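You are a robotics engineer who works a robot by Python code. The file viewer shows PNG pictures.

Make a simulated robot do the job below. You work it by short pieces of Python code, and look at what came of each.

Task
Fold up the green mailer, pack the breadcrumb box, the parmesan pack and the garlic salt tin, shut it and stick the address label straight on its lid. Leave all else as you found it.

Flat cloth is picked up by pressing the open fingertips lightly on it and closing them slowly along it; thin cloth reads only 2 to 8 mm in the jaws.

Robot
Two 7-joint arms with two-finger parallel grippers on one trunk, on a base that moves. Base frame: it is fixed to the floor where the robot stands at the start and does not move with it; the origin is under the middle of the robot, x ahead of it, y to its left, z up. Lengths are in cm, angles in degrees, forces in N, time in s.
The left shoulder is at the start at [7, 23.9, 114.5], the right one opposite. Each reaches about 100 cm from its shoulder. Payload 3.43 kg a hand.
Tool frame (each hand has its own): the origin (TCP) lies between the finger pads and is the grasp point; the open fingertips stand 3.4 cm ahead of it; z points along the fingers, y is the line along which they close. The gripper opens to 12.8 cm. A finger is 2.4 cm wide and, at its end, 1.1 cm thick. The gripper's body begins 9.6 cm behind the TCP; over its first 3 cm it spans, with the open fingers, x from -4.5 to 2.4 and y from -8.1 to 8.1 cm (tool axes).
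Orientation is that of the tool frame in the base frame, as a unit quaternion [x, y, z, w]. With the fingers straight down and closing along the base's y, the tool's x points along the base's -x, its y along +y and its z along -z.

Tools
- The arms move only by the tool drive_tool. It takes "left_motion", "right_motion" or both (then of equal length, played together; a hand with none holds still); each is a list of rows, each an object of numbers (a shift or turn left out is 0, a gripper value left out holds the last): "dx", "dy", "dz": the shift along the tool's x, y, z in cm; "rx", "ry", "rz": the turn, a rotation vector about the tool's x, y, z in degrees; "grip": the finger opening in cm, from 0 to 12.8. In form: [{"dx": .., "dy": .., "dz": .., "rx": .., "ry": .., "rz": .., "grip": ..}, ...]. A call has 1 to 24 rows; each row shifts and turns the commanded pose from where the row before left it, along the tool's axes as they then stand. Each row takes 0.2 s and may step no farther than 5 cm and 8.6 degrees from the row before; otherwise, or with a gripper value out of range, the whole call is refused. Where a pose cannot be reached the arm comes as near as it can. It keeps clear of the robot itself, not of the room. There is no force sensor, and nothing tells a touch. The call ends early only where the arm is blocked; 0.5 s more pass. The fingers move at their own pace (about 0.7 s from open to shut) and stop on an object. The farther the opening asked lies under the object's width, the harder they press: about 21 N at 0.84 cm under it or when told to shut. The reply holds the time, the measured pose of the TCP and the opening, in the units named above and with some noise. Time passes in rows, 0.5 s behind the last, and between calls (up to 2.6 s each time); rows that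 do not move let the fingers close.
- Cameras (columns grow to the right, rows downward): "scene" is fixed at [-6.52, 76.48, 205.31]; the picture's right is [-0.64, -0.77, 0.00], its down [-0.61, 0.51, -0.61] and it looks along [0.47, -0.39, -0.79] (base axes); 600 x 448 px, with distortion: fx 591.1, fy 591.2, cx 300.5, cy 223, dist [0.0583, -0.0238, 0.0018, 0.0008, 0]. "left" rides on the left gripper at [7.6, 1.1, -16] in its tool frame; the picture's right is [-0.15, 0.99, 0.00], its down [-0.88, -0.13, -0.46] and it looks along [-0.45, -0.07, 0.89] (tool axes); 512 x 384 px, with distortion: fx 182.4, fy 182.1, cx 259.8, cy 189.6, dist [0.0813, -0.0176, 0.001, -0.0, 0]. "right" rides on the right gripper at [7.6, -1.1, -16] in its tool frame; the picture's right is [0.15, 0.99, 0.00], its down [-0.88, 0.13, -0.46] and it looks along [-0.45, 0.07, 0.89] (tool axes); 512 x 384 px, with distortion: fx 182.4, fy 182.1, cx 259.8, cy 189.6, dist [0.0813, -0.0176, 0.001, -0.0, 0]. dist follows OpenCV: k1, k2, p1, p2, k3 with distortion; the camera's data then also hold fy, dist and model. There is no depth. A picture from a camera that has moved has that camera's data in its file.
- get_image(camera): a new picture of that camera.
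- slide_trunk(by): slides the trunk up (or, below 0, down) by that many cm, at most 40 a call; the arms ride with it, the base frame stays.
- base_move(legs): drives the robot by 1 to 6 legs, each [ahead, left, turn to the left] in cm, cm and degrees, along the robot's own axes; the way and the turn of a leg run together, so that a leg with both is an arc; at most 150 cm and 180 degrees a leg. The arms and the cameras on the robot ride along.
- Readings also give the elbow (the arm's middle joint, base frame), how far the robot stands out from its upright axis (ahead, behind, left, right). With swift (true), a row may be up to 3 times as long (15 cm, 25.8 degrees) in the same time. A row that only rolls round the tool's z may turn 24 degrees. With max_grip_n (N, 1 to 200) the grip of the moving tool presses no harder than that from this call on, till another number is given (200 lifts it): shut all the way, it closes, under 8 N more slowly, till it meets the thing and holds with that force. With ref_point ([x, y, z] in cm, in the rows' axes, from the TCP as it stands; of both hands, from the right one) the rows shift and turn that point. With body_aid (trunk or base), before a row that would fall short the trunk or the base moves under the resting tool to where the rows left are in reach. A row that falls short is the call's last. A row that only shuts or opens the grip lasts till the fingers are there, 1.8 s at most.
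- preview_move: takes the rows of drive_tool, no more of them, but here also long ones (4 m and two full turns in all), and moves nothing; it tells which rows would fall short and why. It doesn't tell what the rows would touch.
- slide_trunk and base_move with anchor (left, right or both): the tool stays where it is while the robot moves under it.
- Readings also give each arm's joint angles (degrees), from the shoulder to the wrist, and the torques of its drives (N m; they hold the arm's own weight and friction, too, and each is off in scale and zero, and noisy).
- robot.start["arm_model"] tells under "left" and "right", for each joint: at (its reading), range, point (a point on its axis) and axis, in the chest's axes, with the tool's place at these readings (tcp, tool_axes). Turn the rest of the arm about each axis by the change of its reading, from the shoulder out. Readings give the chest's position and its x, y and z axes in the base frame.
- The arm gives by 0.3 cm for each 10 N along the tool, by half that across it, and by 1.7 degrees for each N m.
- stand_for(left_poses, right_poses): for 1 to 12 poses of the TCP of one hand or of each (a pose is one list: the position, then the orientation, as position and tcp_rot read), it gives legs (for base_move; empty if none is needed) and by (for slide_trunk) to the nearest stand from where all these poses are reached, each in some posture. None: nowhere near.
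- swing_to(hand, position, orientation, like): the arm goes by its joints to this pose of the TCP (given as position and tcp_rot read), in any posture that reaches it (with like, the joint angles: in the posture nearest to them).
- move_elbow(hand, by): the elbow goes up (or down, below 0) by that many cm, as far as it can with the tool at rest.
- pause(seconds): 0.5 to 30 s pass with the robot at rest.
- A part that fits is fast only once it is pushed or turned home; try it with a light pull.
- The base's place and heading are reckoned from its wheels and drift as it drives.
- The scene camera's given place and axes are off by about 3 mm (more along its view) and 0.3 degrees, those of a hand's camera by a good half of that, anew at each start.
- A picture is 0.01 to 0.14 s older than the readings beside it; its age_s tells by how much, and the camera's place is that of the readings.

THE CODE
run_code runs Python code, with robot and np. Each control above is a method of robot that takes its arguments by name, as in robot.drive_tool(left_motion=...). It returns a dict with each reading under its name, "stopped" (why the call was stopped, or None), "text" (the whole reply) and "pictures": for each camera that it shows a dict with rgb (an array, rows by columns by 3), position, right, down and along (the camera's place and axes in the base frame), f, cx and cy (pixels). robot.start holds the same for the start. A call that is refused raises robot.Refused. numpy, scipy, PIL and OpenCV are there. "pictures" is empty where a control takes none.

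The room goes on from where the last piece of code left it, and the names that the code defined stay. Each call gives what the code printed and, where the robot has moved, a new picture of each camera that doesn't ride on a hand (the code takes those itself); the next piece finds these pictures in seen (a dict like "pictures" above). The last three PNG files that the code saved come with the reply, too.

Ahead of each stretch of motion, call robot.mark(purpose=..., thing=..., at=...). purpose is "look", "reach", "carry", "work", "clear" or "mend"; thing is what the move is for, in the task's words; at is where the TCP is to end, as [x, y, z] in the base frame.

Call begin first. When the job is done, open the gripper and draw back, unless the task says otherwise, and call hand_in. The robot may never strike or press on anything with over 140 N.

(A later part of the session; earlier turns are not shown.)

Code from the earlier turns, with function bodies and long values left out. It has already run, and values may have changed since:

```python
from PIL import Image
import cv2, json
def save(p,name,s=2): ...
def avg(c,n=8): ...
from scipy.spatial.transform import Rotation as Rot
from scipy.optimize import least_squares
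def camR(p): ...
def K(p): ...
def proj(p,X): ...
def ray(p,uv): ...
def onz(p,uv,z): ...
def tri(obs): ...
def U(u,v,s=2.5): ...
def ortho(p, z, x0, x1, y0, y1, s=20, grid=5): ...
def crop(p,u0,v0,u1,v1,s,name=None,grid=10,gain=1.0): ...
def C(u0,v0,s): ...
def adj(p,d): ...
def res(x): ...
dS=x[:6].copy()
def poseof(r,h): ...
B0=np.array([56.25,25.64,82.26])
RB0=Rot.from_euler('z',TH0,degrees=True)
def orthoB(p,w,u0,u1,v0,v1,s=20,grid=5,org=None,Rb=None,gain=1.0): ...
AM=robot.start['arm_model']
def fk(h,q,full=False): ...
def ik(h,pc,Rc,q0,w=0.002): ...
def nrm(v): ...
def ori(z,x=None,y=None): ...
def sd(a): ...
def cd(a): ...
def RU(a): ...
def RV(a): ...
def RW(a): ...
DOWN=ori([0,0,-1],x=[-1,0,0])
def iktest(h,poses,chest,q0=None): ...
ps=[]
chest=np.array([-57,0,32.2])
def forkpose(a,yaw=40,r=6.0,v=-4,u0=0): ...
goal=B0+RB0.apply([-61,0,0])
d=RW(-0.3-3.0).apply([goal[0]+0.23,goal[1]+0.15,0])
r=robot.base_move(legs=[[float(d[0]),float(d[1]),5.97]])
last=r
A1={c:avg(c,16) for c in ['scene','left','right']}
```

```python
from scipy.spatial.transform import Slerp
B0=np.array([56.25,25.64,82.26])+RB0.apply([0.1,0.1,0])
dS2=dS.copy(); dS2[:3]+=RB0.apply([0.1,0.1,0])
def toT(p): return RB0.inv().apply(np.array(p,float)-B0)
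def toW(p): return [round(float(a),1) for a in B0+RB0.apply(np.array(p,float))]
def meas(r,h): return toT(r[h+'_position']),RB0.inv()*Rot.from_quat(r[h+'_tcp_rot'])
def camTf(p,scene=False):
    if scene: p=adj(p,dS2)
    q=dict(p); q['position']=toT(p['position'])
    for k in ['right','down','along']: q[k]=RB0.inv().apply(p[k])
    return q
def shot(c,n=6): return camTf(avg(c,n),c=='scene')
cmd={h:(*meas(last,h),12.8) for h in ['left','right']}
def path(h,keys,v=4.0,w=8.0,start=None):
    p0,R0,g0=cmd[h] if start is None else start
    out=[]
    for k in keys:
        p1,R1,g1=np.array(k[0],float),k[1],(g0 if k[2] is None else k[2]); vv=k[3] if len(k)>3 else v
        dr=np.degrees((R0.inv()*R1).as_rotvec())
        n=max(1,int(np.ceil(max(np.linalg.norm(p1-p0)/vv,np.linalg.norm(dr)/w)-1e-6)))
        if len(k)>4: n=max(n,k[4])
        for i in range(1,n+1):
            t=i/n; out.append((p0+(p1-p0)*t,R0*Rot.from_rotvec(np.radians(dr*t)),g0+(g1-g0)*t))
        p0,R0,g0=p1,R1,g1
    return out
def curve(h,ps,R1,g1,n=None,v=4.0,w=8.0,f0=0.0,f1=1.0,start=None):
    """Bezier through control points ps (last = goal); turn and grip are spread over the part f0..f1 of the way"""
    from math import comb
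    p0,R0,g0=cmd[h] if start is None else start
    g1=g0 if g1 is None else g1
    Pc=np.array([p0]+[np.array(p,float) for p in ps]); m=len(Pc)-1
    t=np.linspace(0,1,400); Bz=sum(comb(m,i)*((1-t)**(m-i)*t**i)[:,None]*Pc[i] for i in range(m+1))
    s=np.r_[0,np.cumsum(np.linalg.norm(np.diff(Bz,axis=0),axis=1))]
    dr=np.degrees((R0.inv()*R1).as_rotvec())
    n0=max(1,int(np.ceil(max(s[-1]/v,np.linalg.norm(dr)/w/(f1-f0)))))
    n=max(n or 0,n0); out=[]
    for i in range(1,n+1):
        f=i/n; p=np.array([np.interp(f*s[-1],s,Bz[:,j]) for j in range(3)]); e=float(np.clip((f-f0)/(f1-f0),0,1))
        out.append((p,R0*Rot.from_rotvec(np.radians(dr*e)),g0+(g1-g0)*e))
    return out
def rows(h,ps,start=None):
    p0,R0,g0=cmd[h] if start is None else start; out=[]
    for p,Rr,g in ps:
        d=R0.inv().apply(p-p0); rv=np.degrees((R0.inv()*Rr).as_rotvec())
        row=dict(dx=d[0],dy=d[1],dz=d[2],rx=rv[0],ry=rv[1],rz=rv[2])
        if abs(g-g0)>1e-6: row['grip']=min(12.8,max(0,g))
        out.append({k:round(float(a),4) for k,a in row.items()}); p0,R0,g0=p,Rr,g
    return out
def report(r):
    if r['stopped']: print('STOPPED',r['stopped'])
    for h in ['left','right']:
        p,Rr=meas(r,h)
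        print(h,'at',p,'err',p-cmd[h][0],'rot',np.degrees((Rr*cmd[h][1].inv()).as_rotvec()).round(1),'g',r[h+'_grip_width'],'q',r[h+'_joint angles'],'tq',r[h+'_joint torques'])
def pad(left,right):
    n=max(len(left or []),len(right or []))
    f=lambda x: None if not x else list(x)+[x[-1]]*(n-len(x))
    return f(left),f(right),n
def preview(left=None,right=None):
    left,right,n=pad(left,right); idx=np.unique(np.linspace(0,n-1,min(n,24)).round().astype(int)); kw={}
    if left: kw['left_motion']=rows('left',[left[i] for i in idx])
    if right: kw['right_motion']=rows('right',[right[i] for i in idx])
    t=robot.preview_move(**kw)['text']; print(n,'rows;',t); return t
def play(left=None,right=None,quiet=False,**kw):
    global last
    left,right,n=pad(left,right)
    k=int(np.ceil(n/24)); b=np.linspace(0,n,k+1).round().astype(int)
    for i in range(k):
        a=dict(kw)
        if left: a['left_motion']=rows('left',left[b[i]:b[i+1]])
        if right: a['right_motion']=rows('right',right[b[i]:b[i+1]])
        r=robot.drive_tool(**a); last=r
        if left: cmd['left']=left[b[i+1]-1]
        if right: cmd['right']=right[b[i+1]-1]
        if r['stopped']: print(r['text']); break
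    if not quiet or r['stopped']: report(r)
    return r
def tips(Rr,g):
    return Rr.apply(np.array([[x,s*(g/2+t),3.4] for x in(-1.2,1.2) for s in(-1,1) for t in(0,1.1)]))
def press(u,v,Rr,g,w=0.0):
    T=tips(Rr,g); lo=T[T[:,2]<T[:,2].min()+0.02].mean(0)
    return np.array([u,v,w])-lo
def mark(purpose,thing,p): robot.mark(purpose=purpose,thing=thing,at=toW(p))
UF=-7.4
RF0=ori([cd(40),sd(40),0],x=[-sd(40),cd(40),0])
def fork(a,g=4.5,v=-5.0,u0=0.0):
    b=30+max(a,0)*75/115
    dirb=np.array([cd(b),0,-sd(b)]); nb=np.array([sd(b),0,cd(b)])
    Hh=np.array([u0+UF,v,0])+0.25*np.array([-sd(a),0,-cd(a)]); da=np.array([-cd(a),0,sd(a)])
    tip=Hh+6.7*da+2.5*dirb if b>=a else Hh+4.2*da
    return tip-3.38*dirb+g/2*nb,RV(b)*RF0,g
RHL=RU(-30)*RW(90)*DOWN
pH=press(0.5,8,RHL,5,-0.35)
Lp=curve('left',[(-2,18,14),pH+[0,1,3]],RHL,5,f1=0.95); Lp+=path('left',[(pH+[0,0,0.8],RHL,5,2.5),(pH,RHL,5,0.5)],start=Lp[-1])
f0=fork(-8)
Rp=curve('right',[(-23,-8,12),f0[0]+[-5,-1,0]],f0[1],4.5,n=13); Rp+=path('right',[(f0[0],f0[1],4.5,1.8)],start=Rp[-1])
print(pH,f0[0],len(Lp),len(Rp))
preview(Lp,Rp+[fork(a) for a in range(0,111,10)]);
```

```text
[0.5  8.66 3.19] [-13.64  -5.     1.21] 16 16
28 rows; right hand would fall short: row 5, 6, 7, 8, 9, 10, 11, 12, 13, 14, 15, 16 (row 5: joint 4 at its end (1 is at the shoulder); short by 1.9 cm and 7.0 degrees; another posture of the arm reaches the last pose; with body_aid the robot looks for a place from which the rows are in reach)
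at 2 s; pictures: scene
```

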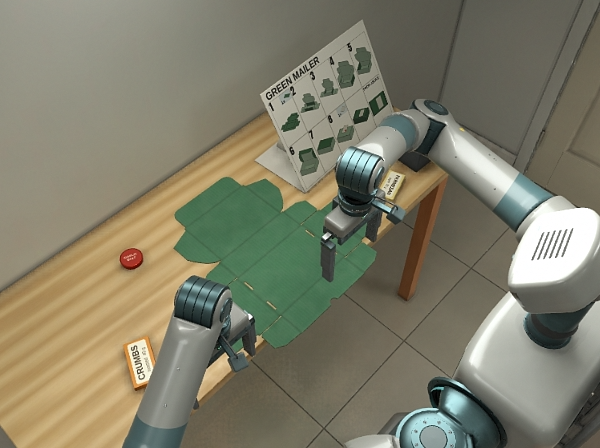

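```python
def fork(a,g=4.5,v=-4.5,u0=0.0):
    t=max(a,0)/115; b=30+75*t; yaw=54-20*t
    R0=ori([cd(yaw),sd(yaw),0],x=[-sd(yaw),cd(yaw),0])
    dirb=np.array([cd(b),0,-sd(b)]); nb=np.array([sd(b),0,cd(b)])
    Hh=np.array([u0+UF,v,0])+0.25*np.array([-sd(a),0,-cd(a)]); da=np.array([-cd(a),0,sd(a)])
    tip=Hh+6.7*da+2.5*dirb if b>=a else Hh+4.2*da
    return tip-(3.4*cd(yaw)+1.2*sd(yaw))*dirb+g/2*nb,RV(b)*R0,g
f0=fork(-8)
Rp=curve('right',[(-17,-4,10),f0[0]+[-5,-2,4],f0[0]+[-4,-1,0]],f0[1],4.5,n=14,f0=0.1); Rp+=path('right',[(f0[0],f0[1],4.5,2.1)],start=Rp[-1])
sh=np.array([-54.3,-24,32.2])
print([round(float(np.linalg.norm(p-23.6*Rr.apply([0,0,1])-sh)),1) for p,Rr,g in Rp+[fork(a) for a in range(0,111,10)]])
for p,Rr,g in Rp[-6:]:
    T=p+tips(Rr,g); print(p,T[T[:,2].argmin()],T[T[:,0].argmax()], T[[2,6]].ravel())
preview(Lp,Rp+[fork(a) for a in range(0,111,10)]);
```

```text
[46.0, 44.5, 42.4, 40.3, 38.3, 36.4, 34.7, 33.3, 32.3, 31.7, 31.7, 32.2, 33.2, 34.8, 36.3, 37.8, 37.1, 36.0, 35.5, 35.7, 36.5, 38.1, 40.2, 42.8, 45.8, 49.0, 52.3, 55.6]
[-17.62  -5.4    5.83] [-17.58  -5.03   0.2 ] [-13.42  -1.86   7.13] [-13.95  -2.26   6.25 -15.89  -0.98   6.83]
[-17.65  -5.65   4.22] [-17.36  -4.62  -1.06] [-13.4   -2.64   5.62] [-13.94  -2.91   4.7  -15.8   -1.57   5.41]
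[-17.56  -5.72   2.59] [-16.98  -4.13  -2.27] [-13.29  -3.21   4.03] [-13.84  -3.35   3.09 -15.61  -1.96   3.92]
[-17.28  -5.5    1.  ] [-16.38  -3.45  -3.38] [-13.03  -3.45   2.42] [-13.58  -3.45   1.47 -15.27  -2.04   2.44]
[-15.28  -5.     1.  ] [-14.38  -2.95  -3.38] [-11.03  -2.95   2.42] [-11.58  -2.95   1.47 -13.27  -1.54   2.44]
[-13.28  -4.5    1.  ] [-12.38  -2.45  -3.38] [-9.03 -2.45  2.42] [ -9.58  -2.45   1.47 -11.27  -1.04   2.44]
28 rows; right hand would fall short: row 10 (row 10: joint 4 at its end (1 is at the shoulder); short by 3.2 cm and 14.0 degrees; another posture of the arm reaches the last pose; with body_aid the robot looks for a place from which the rows are in reach)
at 2 s; pictures: scene
```

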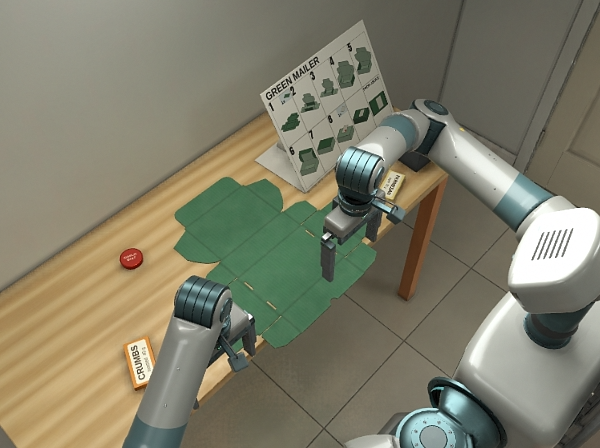

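```python
def spline(h,keys,n=None,v=4.0,w=8.0,start=None):
    """smooth path through key poses (pos,Rot,grip); rows spaced by the limits"""
    from scipy.interpolate import PchipInterpolator
    from scipy.spatial.transform import RotationSpline
    ks=[cmd[h] if start is None else start]
    for k in keys: ks.append((np.array(k[0],float),k[1],ks[-1][2] if k[2] is None else k[2],k[3] if len(k)>3 else v))
    T=[0]
    for a,b in zip(ks,ks[1:]):
        T.append(T[-1]+max(np.linalg.norm(b[0]-a[0])/b[3],np.degrees((a[1].inv()*b[1]).magnitude())/w,0.3))
    T=np.array(T); Pp=PchipInterpolator(T,np.array([k[0] for k in ks])); Sl=Slerp(T,Rot.concatenate([k[1] for k in ks])); G=[k[2] for k in ks]
    n=max(n or 0,int(np.ceil(T[-1]-1e-6)))
    while True:
        ts=np.linspace(0,T[-1],n+1); ts[-1]=T[-1]
        o=[(Pp(t),Sl(t),float(np.interp(t,T,G))) for t in ts]
        if all(np.linalg.norm(b[0]-a[0])<4.9 and np.degrees((a[1].inv()*b[1]).magnitude())<8.5 for a,b in zip(o,o[1:])): return o[1:]
        n+=1
Rmid=RU(52)*RW(-55)*DOWN
Rp=spline('right',[((-16.5,-3.5,7.5),Rmid,6.5),(f0[0]+[-4,-1,0],f0[1],4.5),(f0[0],f0[1],4.5,2.0)])
print([round(float(np.linalg.norm(p-23.6*Rr.apply([0,0,1])-sh)),1) for p,Rr,g in Rp])
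for p,Rr,g in Rp[-9:]:
    T=p+tips(Rr,g); print(p,T[T[:,2].argmin()],T[T[:,0].argmax()])
t=preview(Lp,Rp+[fork(a) for a in range(0,111,10)]);
```

```text
[45.9, 45.0, 44.1, 43.2, 42.3, 41.4, 40.7, 40.0, 39.5, 38.8, 37.0, 35.7, 35.0, 34.8, 34.9, 36.0, 37.8]
[-16.49  -3.24   8.66] [-19.41  -3.36   3.59] [-12.28   0.73   7.77]
[-16.51  -3.56   7.23] [-19.25  -2.94   2.36] [-12.23  -0.01   6.43]
[-16.62  -4.01   5.6 ] [-18.61  -2.97   0.61] [-12.24  -0.75   5.31]
[-16.83  -4.54   3.88] [-18.05  -3.14  -1.11] [-12.4   -1.59   4.09]
[-17.05  -5.04   2.36] [-17.5   -3.35  -2.51] [-12.64  -2.41   3.02]
[-17.23  -5.39   1.31] [-16.92  -3.48  -3.34] [-12.89  -3.09   2.4 ]
[-17.24  -5.49   1.  ] [-16.34  -3.45  -3.38] [-12.99  -3.45   2.42]
[-15.75  -5.15   1.  ] [-14.85  -3.1   -3.38] [-11.5   -3.1    2.42]
[-13.28  -4.5    1.  ] [-12.38  -2.45  -3.38] [-9.03 -2.45  2.42]
29 rows; every row is in reach
at 2 s; pictures: scene
```

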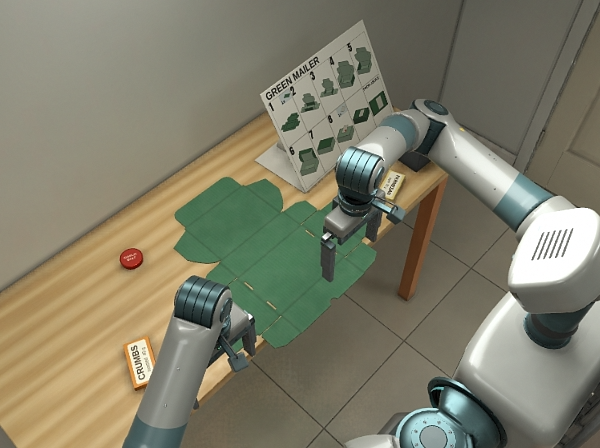

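```python
mark('reach','green mailer',f0[0])
r=play(Lp,Rp)
def views(u=2.2,cs=('left','right'),gain=1.15):
    V={c:shot(c) for c in ['scene','left','right']}
    for c in cs:
        im=cv2.resize(V[c]['rgb'],None,fx=u,fy=u,interpolation=cv2.INTER_CUBIC); Image.fromarray(np.clip(im*gain,0,255).astype(np.uint8)).save(c+'.png')
    crop(V['scene'],150,120,420,380,4,'cS.png',grid=0,gain=1.2)
    return V
V=views()
```

```text
left at [0.41 8.81 3.67] err [-0.09  0.15  0.48] rot [-0.4  0.   0. ] g 4.97 q [71.1, 37.7, -74.8, 100.3, 91.5, -69.7, 147.8] tq [14.47, 0.87, 9.48, 0.88, -0.47, 0.25, 0.15]
right at [-13.25  -4.35   0.87] err [ 0.03  0.15 -0.13] rot [-0.2  0.2  0.1] g 4.54 q [15.4, 44.6, -46.3, 133.4, -144.9, 32.0, -57.0] tq [12.88, 8.89, 6.04, 6.23, -0.03, -1.13, -0.4]
at 6 s; pictures: scene, left.png, right.png, cS.png
```

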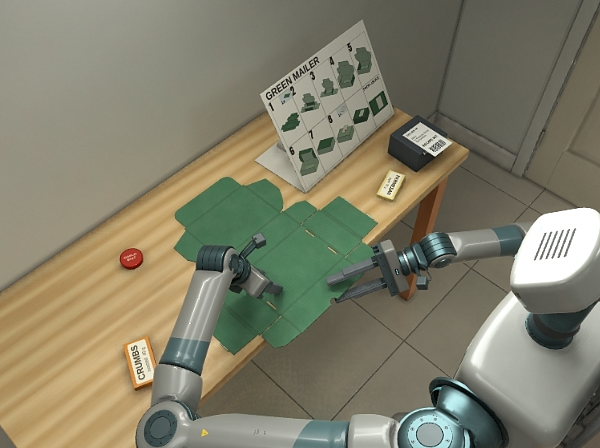

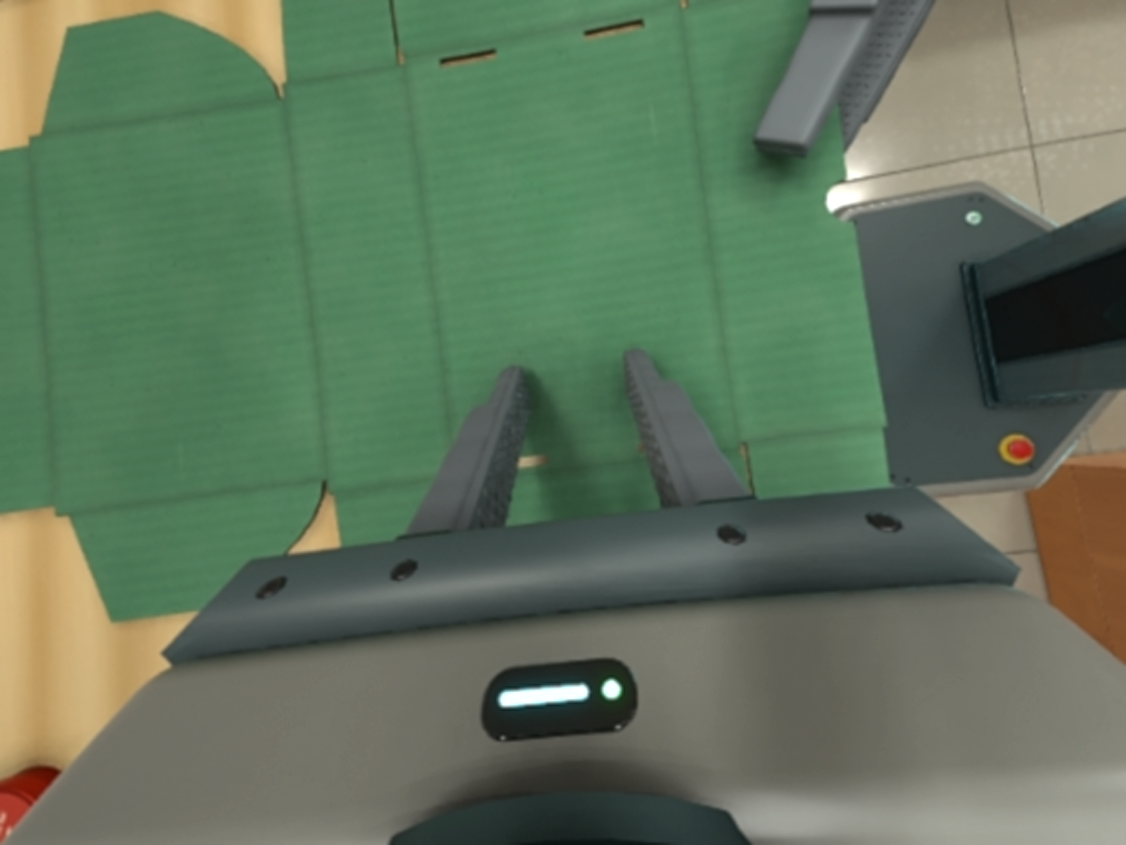

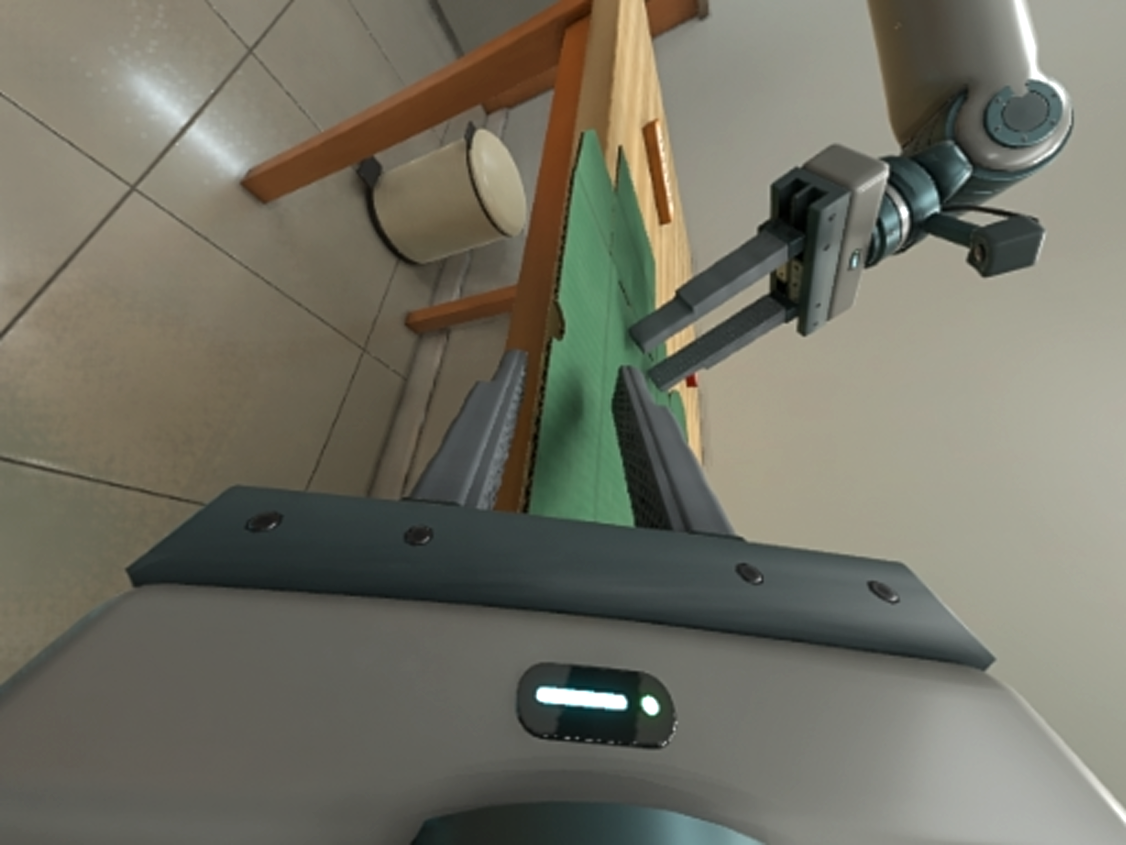

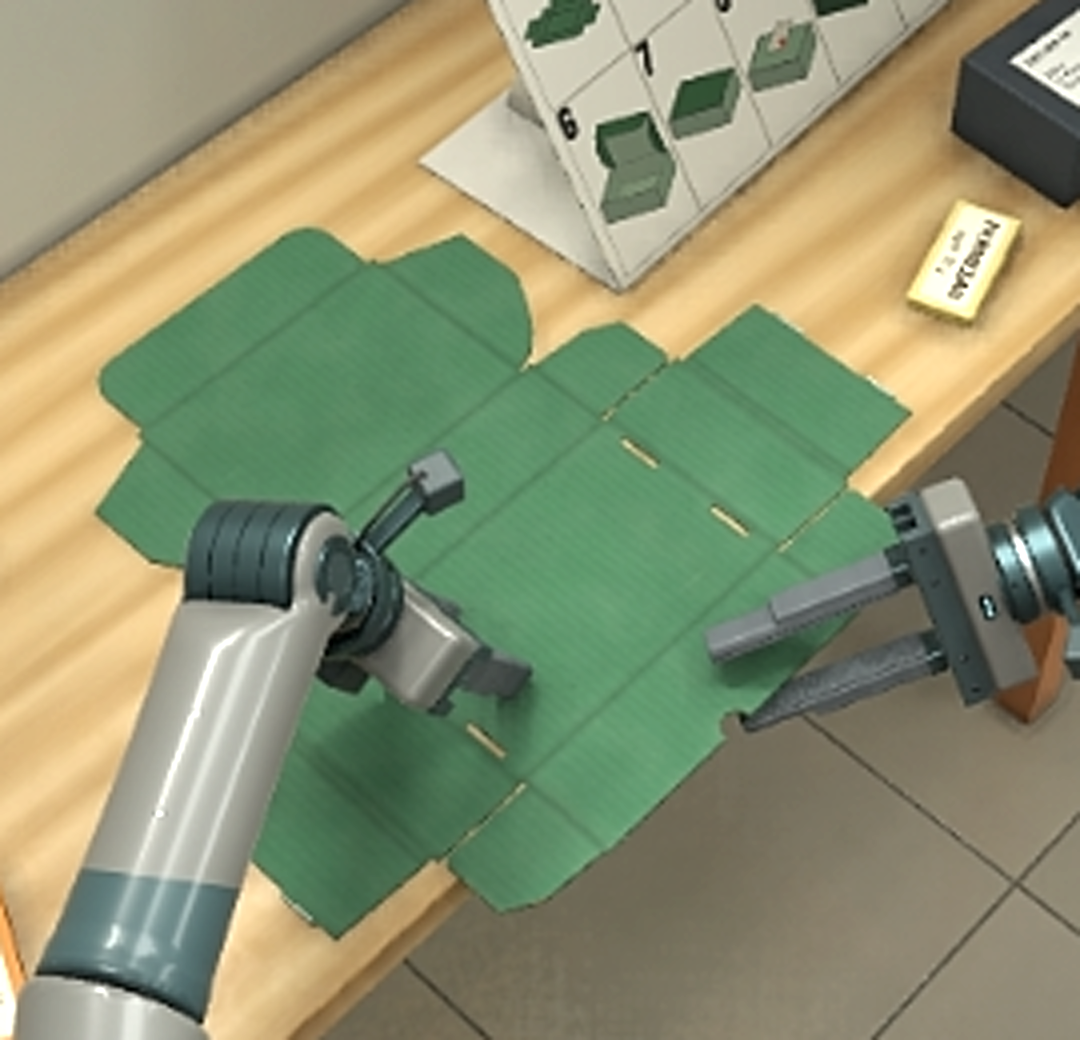

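```python
V_label=V
Rp=[fork(a) for a in list(range(0,111,8))+[110,110]]
RP90=RV(90)*ori([cd(34),sd(34),0],x=[-sd(34),cd(34),0])
Rp+=path('right',[((-8.6,-4.5,6.6),RP90,4.5,1.5)],start=Rp[-1])
mark('work','front wall of the green mailer',Rp[-1][0])
r=play(None,Rp)
V=views()
```

```text
left at [0.59 8.77 3.58] err [0.09 0.11 0.39] rot [-0.6 -0.2  0.2] g 4.94 q [71.1, 37.8, -74.8, 100.5, 91.2, -69.3, 148.1] tq [13.58, 2.26, 6.94, 2.94, 0.34, -1.31, 0.02]
right at [-8.58 -4.39  6.39] err [ 0.02  0.11 -0.21] rot [ 0.   0.1 -0.1] g 4.54 q [51.5, 32.3, -48.0, 118.5, -100.5, 87.7, -18.8] tq [23.04, 3.88, 7.85, 2.47, 0.39, -0.78, -0.47]
at 12 s; pictures: scene, left.png, right.png, cS.png
```

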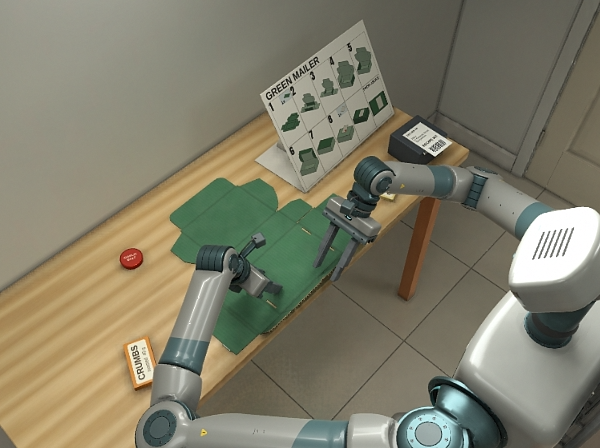

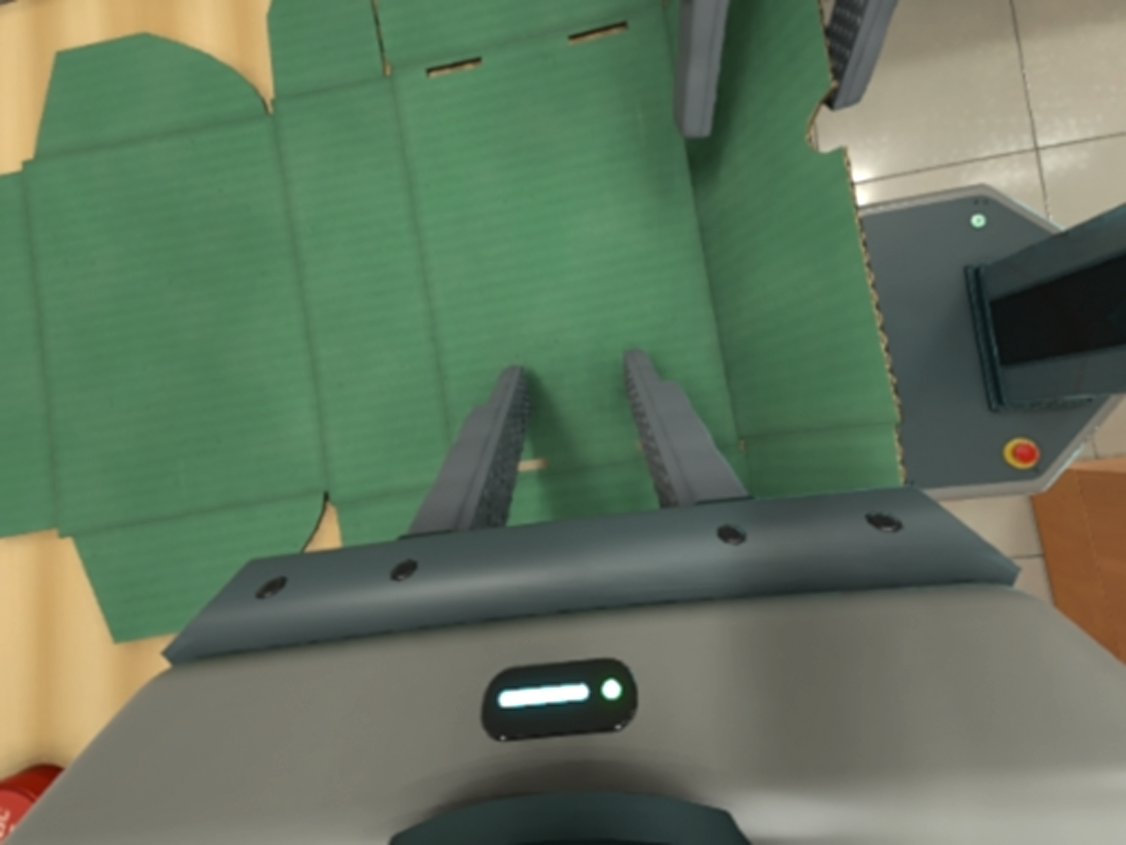

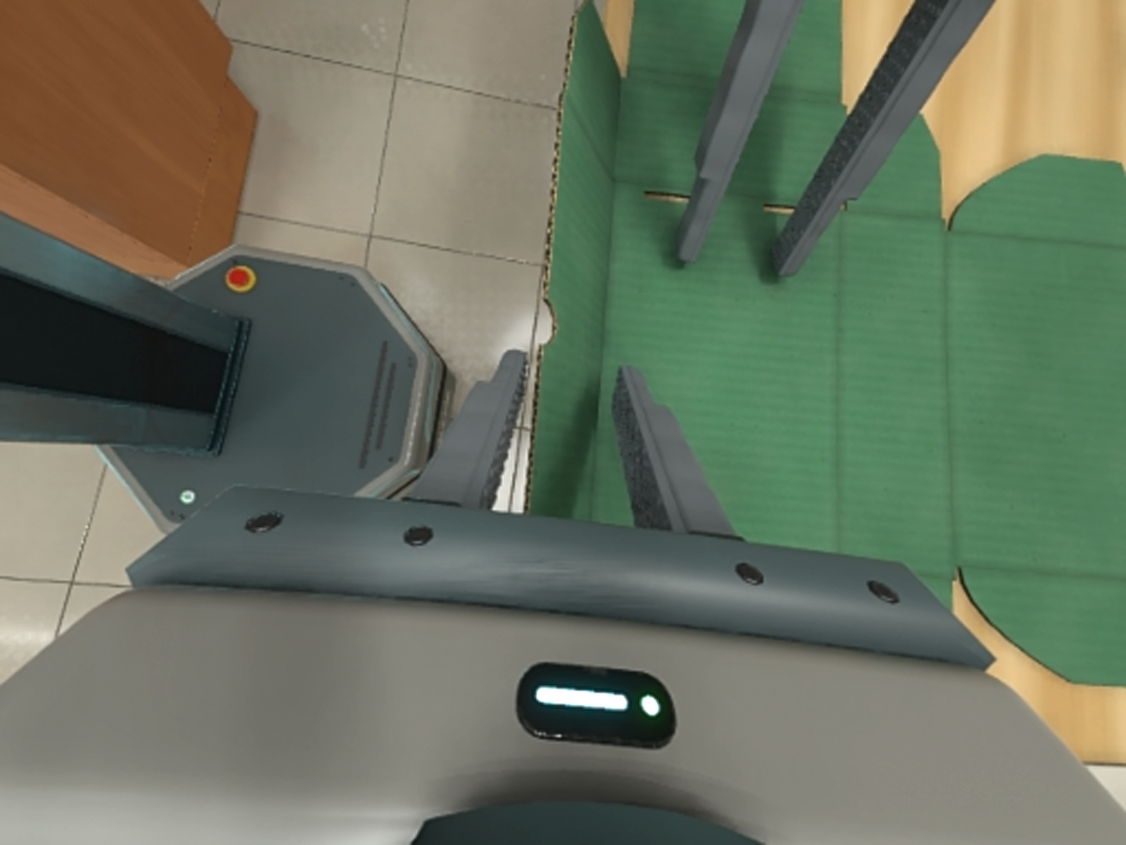

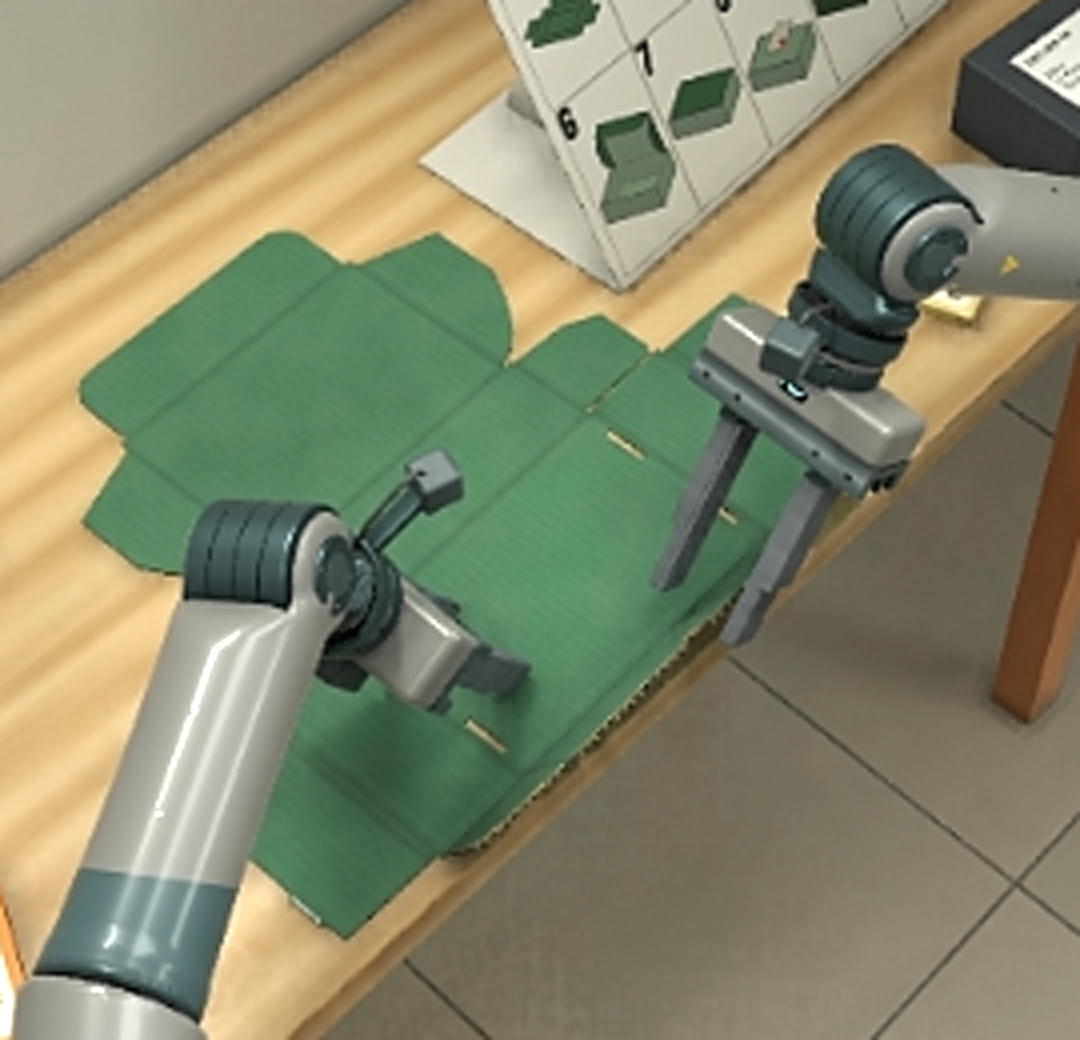

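```python
PAN={'floor':(None,None,None,[(-7.4,-11.55),(-7.4,11.55),(7.4,11.55),(7.4,-11.55)]),
 'F':('floor',(-7.4,0),(0,1),[(-7.4,-11.25),(-14.15,-11.25),(-14.15,-1.15),(-13.1,0),(-14.15,1.15),(-14.15,11.25),(-7.4,11.25)]),
 'B':('floor',(7.4,0),(0,-1),[(7.4,-11.25),(14.2,-11.25),(14.2,11.25),(7.4,11.25)]),
 'lid':('B',(14.2,0),(0,-1),[(14.2,-10.45),(28.55,-10.45),(28.55,10.45),(14.2,10.45)]),
 'T':('lid',(28.55,0),(0,-1),[(28.55,-10),(33,-10),(34.25,-9.3),(34.8,-8),(34.8,8),(34.25,9.3),(33,10),(28.55,10)])}
for s,n in[(1,'L'),(-1,'R')]:
    m=lambda l:[(a,s*b) for a,b in l]
    PAN['eF'+n]=('F',(0,s*11.25),(s,0),m([(-7.65,11.25),(-7.75,18.2),(-12.4,18.2),(-13.66,15.8),(-14.05,11.25)]))
    PAN['eB'+n]=('B',(0,s*11.25),(s,0),m([(7.65,11.25),(7.75,18.2),(12.4,18.2),(13.66,15.8),(14.05,11.25)]))
    PAN['o'+n]=('floor',(0,s*11.55),(s,0),m([(-7.45,11.55),(-7.45,18.35),(7.45,18.35),(7.45,11.55)]))
    PAN['s'+n]=('o'+n,(0,s*18.35),(s,0),m([(-7.1,18.35),(-7.1,19.15),(7.1,19.15),(7.1,18.35)]))
    PAN['i'+n]=('s'+n,(0,s*19.15),(s,0),m([(-7.1,19.15),(-6.8,25.65),(-5.2,25.65),(-5,25.95),(-2.8,25.95),(-2.6,25.65),(2.6,25.65),(2.8,25.95),(5,25.95),(5.2,25.65),(6.8,25.65),(7.1,19.15)]))
    PAN['d'+n]=('lid',(0,s*10.45),(s,0),m([(14.4,10.45),(15.1,12.3),(16.9,14.2),(20.3,16.4),(25.85,16.4),(28,10.45)]))
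ST=dict(u=0.,v=0.,w=0.,yaw=0.,pitch=0.,roll=0.,**{k:0. for k in PAN if k!='floor'})
HW=0.0
def ptf(name,st):
    if name=='floor': return (RW(st['yaw'])*RV(st['pitch'])*RU(st['roll'])).as_matrix(),np.array([st['u'],st['v'],st['w']])
    par,hp,ax,_=PAN[name]; Rp_,tp=ptf(par,st); hp=np.array([*hp,HW]); Ri=Rot.from_rotvec(np.radians(st[name])*np.array([*ax,0.])).as_matrix()
    return Rp_@Ri,tp+Rp_@(hp-Ri@hp)
def P3(name,uv,st=None,w=0.0):
    Rm,t=ptf(name,st or ST); uv=np.array(uv,float)
    if uv.shape[-1]==2: uv=np.concatenate([uv,np.full(uv.shape[:-1]+(1,),w)],-1)
    return uv@Rm.T+t
SLOTS=[[(a*2.35,b*10.7),(a*5.48,b*10.7),(a*5.48,b*11.2),(a*2.35,b*11.2)] for a in(1,-1) for b in(1,-1)]
def overlay(p,box,s,name,st=None,only=None,gain=1.2,grid=0,extra=()):
    st=st or ST; u0,v0,u1,v1=box; im=np.ascontiguousarray(crop(p,u0,v0,u1,v1,s,grid=grid,gain=gain))
    def poly(X,col):
        X=np.vstack([X,X[:1]]); X=np.vstack([np.linspace(a,b,8) for a,b in zip(X,X[1:])])
        c=(X-p['position'])@camR(p).T
        if (c[:,2]<1).any() or (np.hypot(c[:,0],c[:,1])/c[:,2]>2).all(): return
        uv=(proj(p,X)-[u0,v0]+.5)*s-.5; cv2.polylines(im,[np.clip(uv*16,-1e6,1e6).astype(np.int32)],False,col,1,cv2.LINE_AA,4)
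    for k in (PAN if only is None else only): poly(P3(k,PAN[k][3],st),(255,255,0) if k[0] in 'eFBf' else (255,80,255))
    if only is None or 'floor' in only:
        for sl in SLOTS: poly(P3('floor',sl,st),(255,0,0))
    for X in extra: poly(np.array(X),(0,255,255))
    Image.fromarray(im).save(name); return im
def fit(obs,free,st=None,prior=None):
    """obs: (cam,pixel,panel,(u,v)) or with a line ((u,v),(u,v))"""
    st=dict(st or ST); x0=np.array([st[k] for k in free])
    def f(x):
        st.update(zip(free,x)); o=[]
        for p,px,n,uv in obs:
            if np.ndim(uv)==1: o+=list(proj(p,P3(n,uv,st))-px)
            else:
                q=proj(p,P3(n,np.linspace(uv[0],uv[1],41),st)); i=min(39,np.linalg.norm((q[1:]+q[:-1])/2-px,axis=1).argmin()); d=nrm(q[i+1]-q[i]); e=px-q[i]; o+=[d[0]*e[1]-d[1]*e[0]]
        return np.r_[o,(x-x0)*0.002]
    s=least_squares(f,x0); st.update(zip(free,map(float,s.x))); print({k:round(st[k],2) for k in free},'res',s.fun[:-len(free)].round(1)); return st
c22=C(0,0,2.2); c4=C(150,120,4)
l,rr,sc=V['left'],V['right'],V['scene']
obs=[(l,c22(427,73),'floor',(5.48,-10.95)),(l,c22(481,62),'floor',(2.35,-10.95)),(l,c22(569,39),'floor',(-2.35,-10.95)),(l,c22(627,26),'floor',(-5.48,-10.95)),(l,c22(545,464),'floor',(2.35,10.95)),
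(l,c22(57,50),'dR',(25.85,-16.4)),(l,c22(115,642),'dL',(25.85,16.4)),(rr,c22(644,194),'floor',(-5.48,10.95)),(rr,c22(764,207),'floor',(2.35,10.95)),
(sc,c4(608,431),'floor',(5.48,-10.95)),(sc,c4(644,457),'floor',(2.35,-10.95)),(sc,c4(506,749),'floor',(-5.48,10.95)),(sc,c4(83,521),'dL',(25.85,16.4)),(sc,c4(344,939),'iL',(-6.8,25.65)),
(l,c22(845,150),'F',(-14.15,1.15)),(l,c22(895,423),'F',(-14.15,11.25)),(rr,c22(541,345),'F',(-14.15,-1.15)),(rr,c22(546,298),'F',(-14.15,1.15))]
ST['F']=65; ST=fit(obs,['u','v','w','yaw','F'])
overlay(l,(0,0,512,300),3,'left.png');overlay(rr,(200,0,512,320),3.5,'right.png');overlay(sc,(150,150,400,380),5,'cS.png');
```

```text
{'u': 0.78, 'v': 0.05, 'w': 0.03, 'yaw': 2.21, 'F': 56.05} res [-0.8  0.2  0.  -0.4 -1.1  0.9 -0.8  0.1  0.2 -1.6  1.3  0.2  1.  -1.5  1.  -0.6  0.7 -0.3 -0.5  0.2 -0.4  0.  -1.1  0.6 -1.   0.  -0.9  0.2 -1.1 -1.2  1.1
 -1.8 -0.2 -1.9 -0.5 -2. ]
at 12 s; pictures: left.png, right.png, cS.png
```

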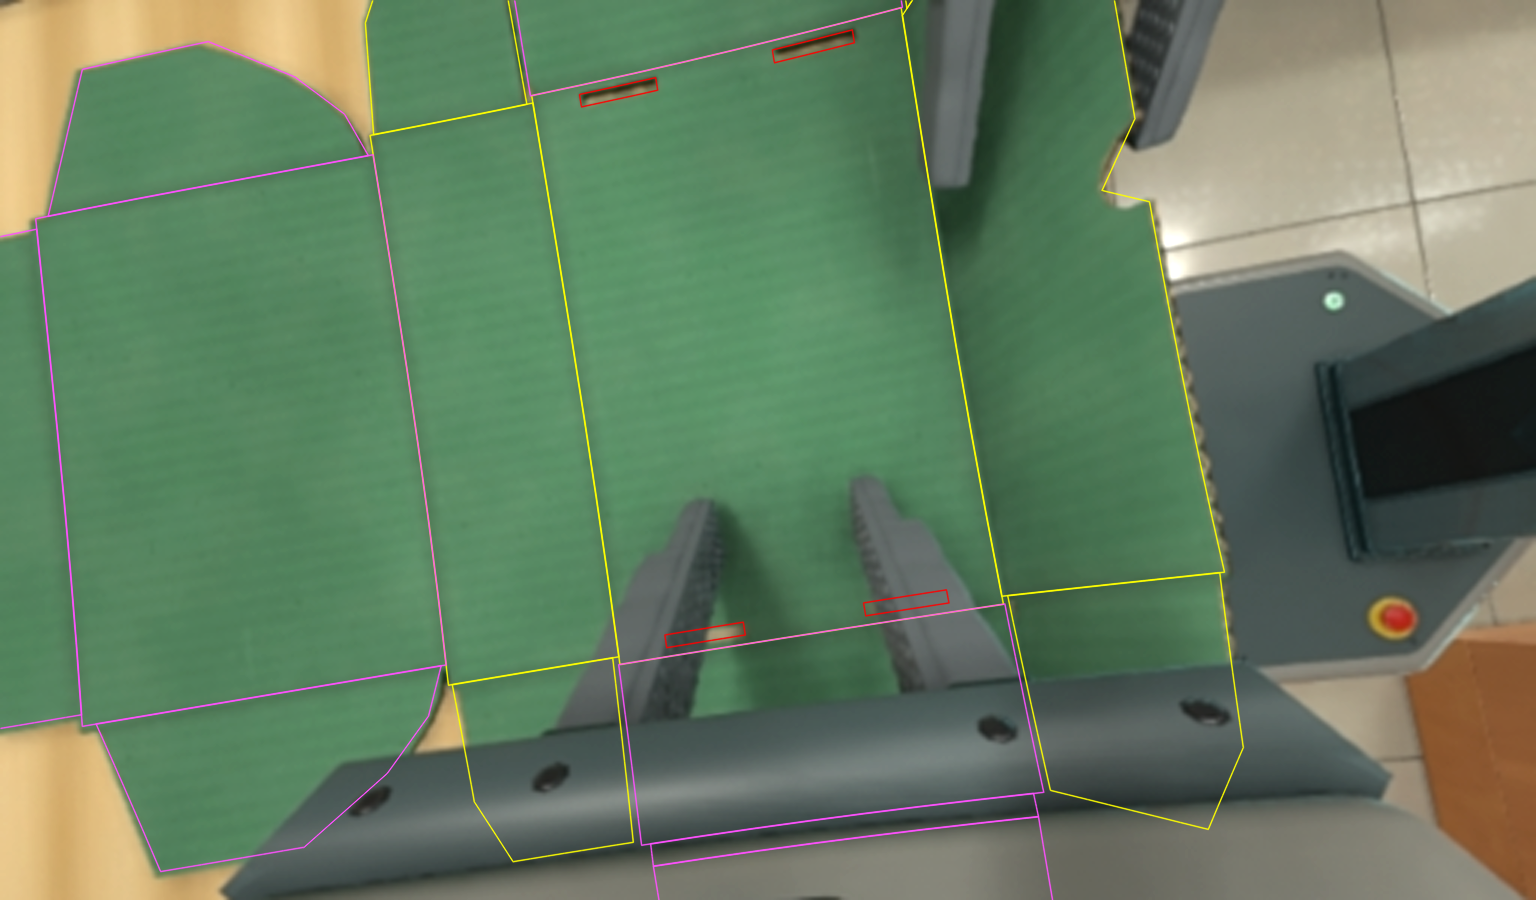

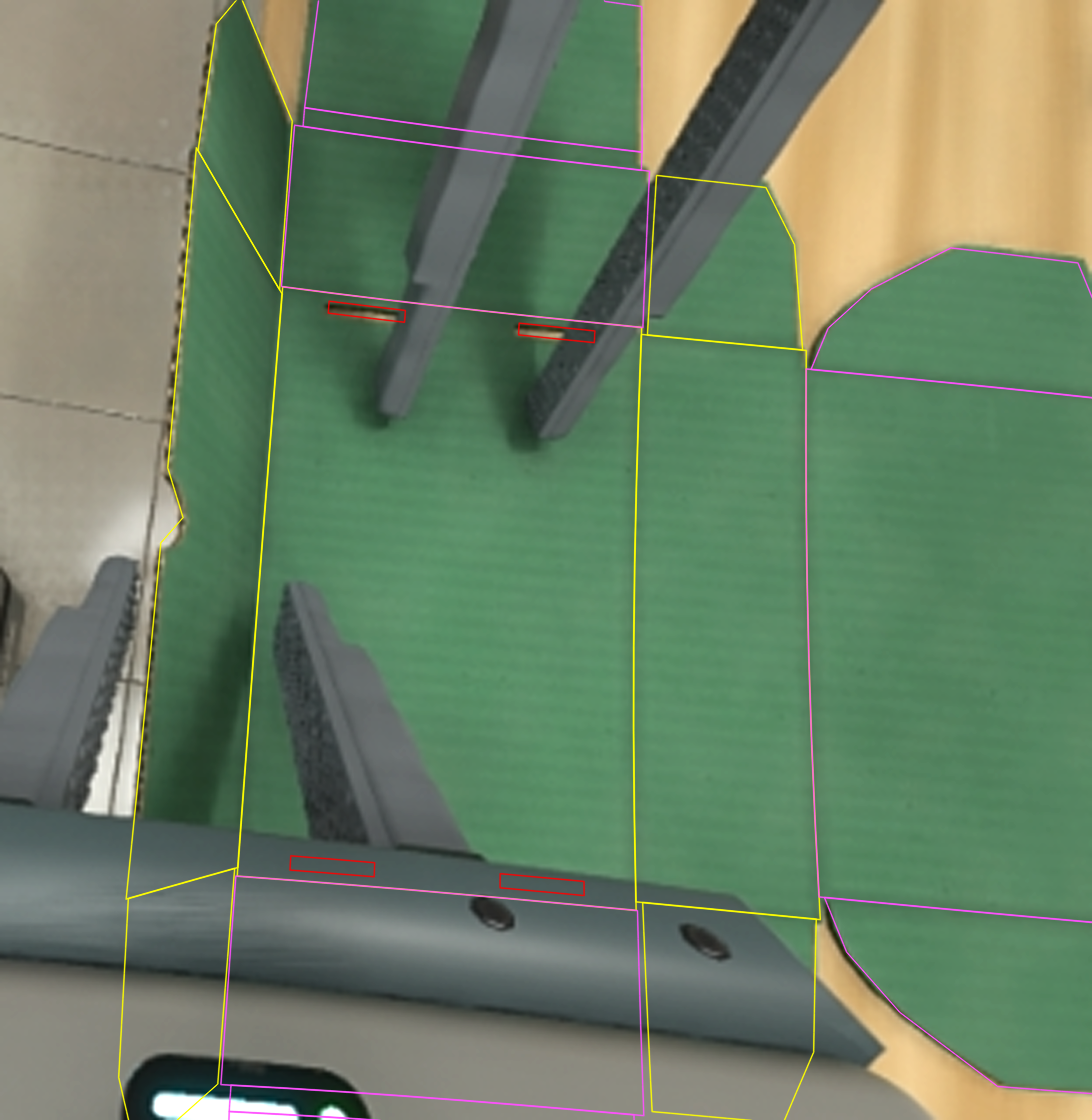

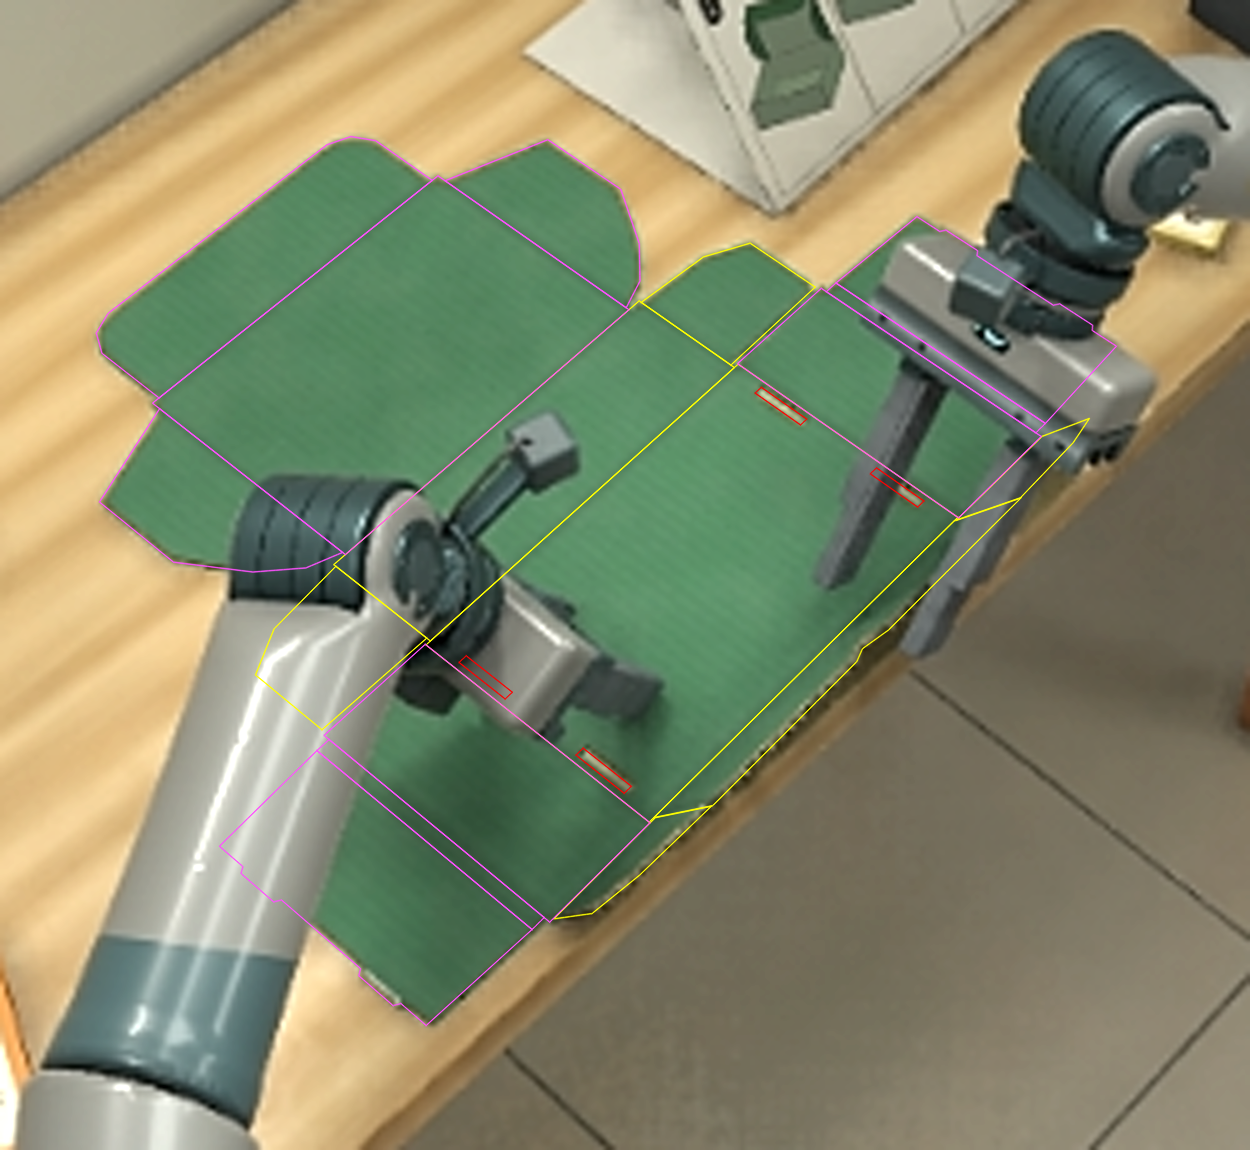

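```python
def BX(p,Rr=None,g=None,*more):
    Rb=RW(ST['yaw']); q=np.array([ST['u'],ST['v'],0])+Rb.apply(np.array(p,float))
    return q if Rr is None else (q,Rb*Rr,g,*more)
def pushF(a,b,r=5.6,v=-2.5,g=4.5,yaw=34):
    R0=ori([cd(yaw),sd(yaw),0],x=[-sd(yaw),cd(yaw),0])
    dirb=np.array([cd(b),0,-sd(b)]); nb=np.array([sd(b),0,cd(b)])
    tip=np.array([UF,v,0])+0.25*np.array([-sd(a),0,-cd(a)])+r*np.array([-cd(a),0,sd(a)])
    return BX(tip-(3.4*cd(yaw)+1.2*sd(yaw))*dirb+g/2*nb,RV(b)*R0,g)
pH=press(3.6,6.0,RHL,4.2,-0.5)
Lp=spline('left',[(cmd['left'][0]+[0.3,0,1.3],RHL,4.8,1.2),BX(pH+[0,0,1.4],RHL,4.2,2.5),BX(pH,RHL,4.2,0.7)])
mark('reach','floor of the green mailer',Lp[-1][0]); play(Lp,None)
Rp=spline('right',[(*pushF(80,90,r=5.2),1.5),(*pushF(95,90),1.2),(*pushF(110,93),1.2),(*pushF(123,96),1.0),(*pushF(135,100),0.8)])
Rp+=[Rp[-1]]*4
Rp+=spline('right',[(*pushF(115,94),1.5),(*pushF(95,90,r=5.0),1.5),BX((-7.9,-3.5,6.6),RP90,4.5,1.5)],start=Rp[-1])
print(len(Rp))
mark('work','front wall of the green mailer',Rp[-1][0]); r=play(None,Rp)
V=views()
```

```text
left at [4.03 6.95 3.64] err [-0.09  0.1   0.6 ] rot [-0.2 -0.  -0.4] g 4.14 q [71.9, 33.2, -74.4, 93.2, 91.1, -70.2, 146.9] tq [13.85, 1.19, 7.66, 2.1, -0.31, -0.43, 0.19]
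right at [-8.56 -4.46  6.53] err [ 0.04  0.04 -0.07] rot [ 0.   0.1 -0.1] g 4.54 q [51.5, 32.3, -48.0, 118.5, -100.4, 87.7, -18.8] tq [22.05, 3.16, 7.41, 2.44, 0.37, -0.8, -0.53]
19
left at [4.08 6.93 3.64] err [-0.04  0.08  0.6 ] rot [-0.3 -0.1 -0.1] g 4.14 q [71.9, 33.3, -74.4, 93.3, 90.9, -70.0, 147.2] tq [13.59, 1.16, 6.79, 1.61, -0.16, -0.8, 0.08]
right at [-6.99 -3.76  6.78] err [-0.01 -0.01  0.18] rot [-0.  -0.4 -0. ] g 4.54 q [53.6, 30.9, -49.1, 114.5, -99.1, 87.5, -22.7] tq [23.3, 3.51, 7.9, 2.89, 0.46, -0.81, -0.47]
at 17 s; pictures: scene, left.png, right.png, cS.png
```

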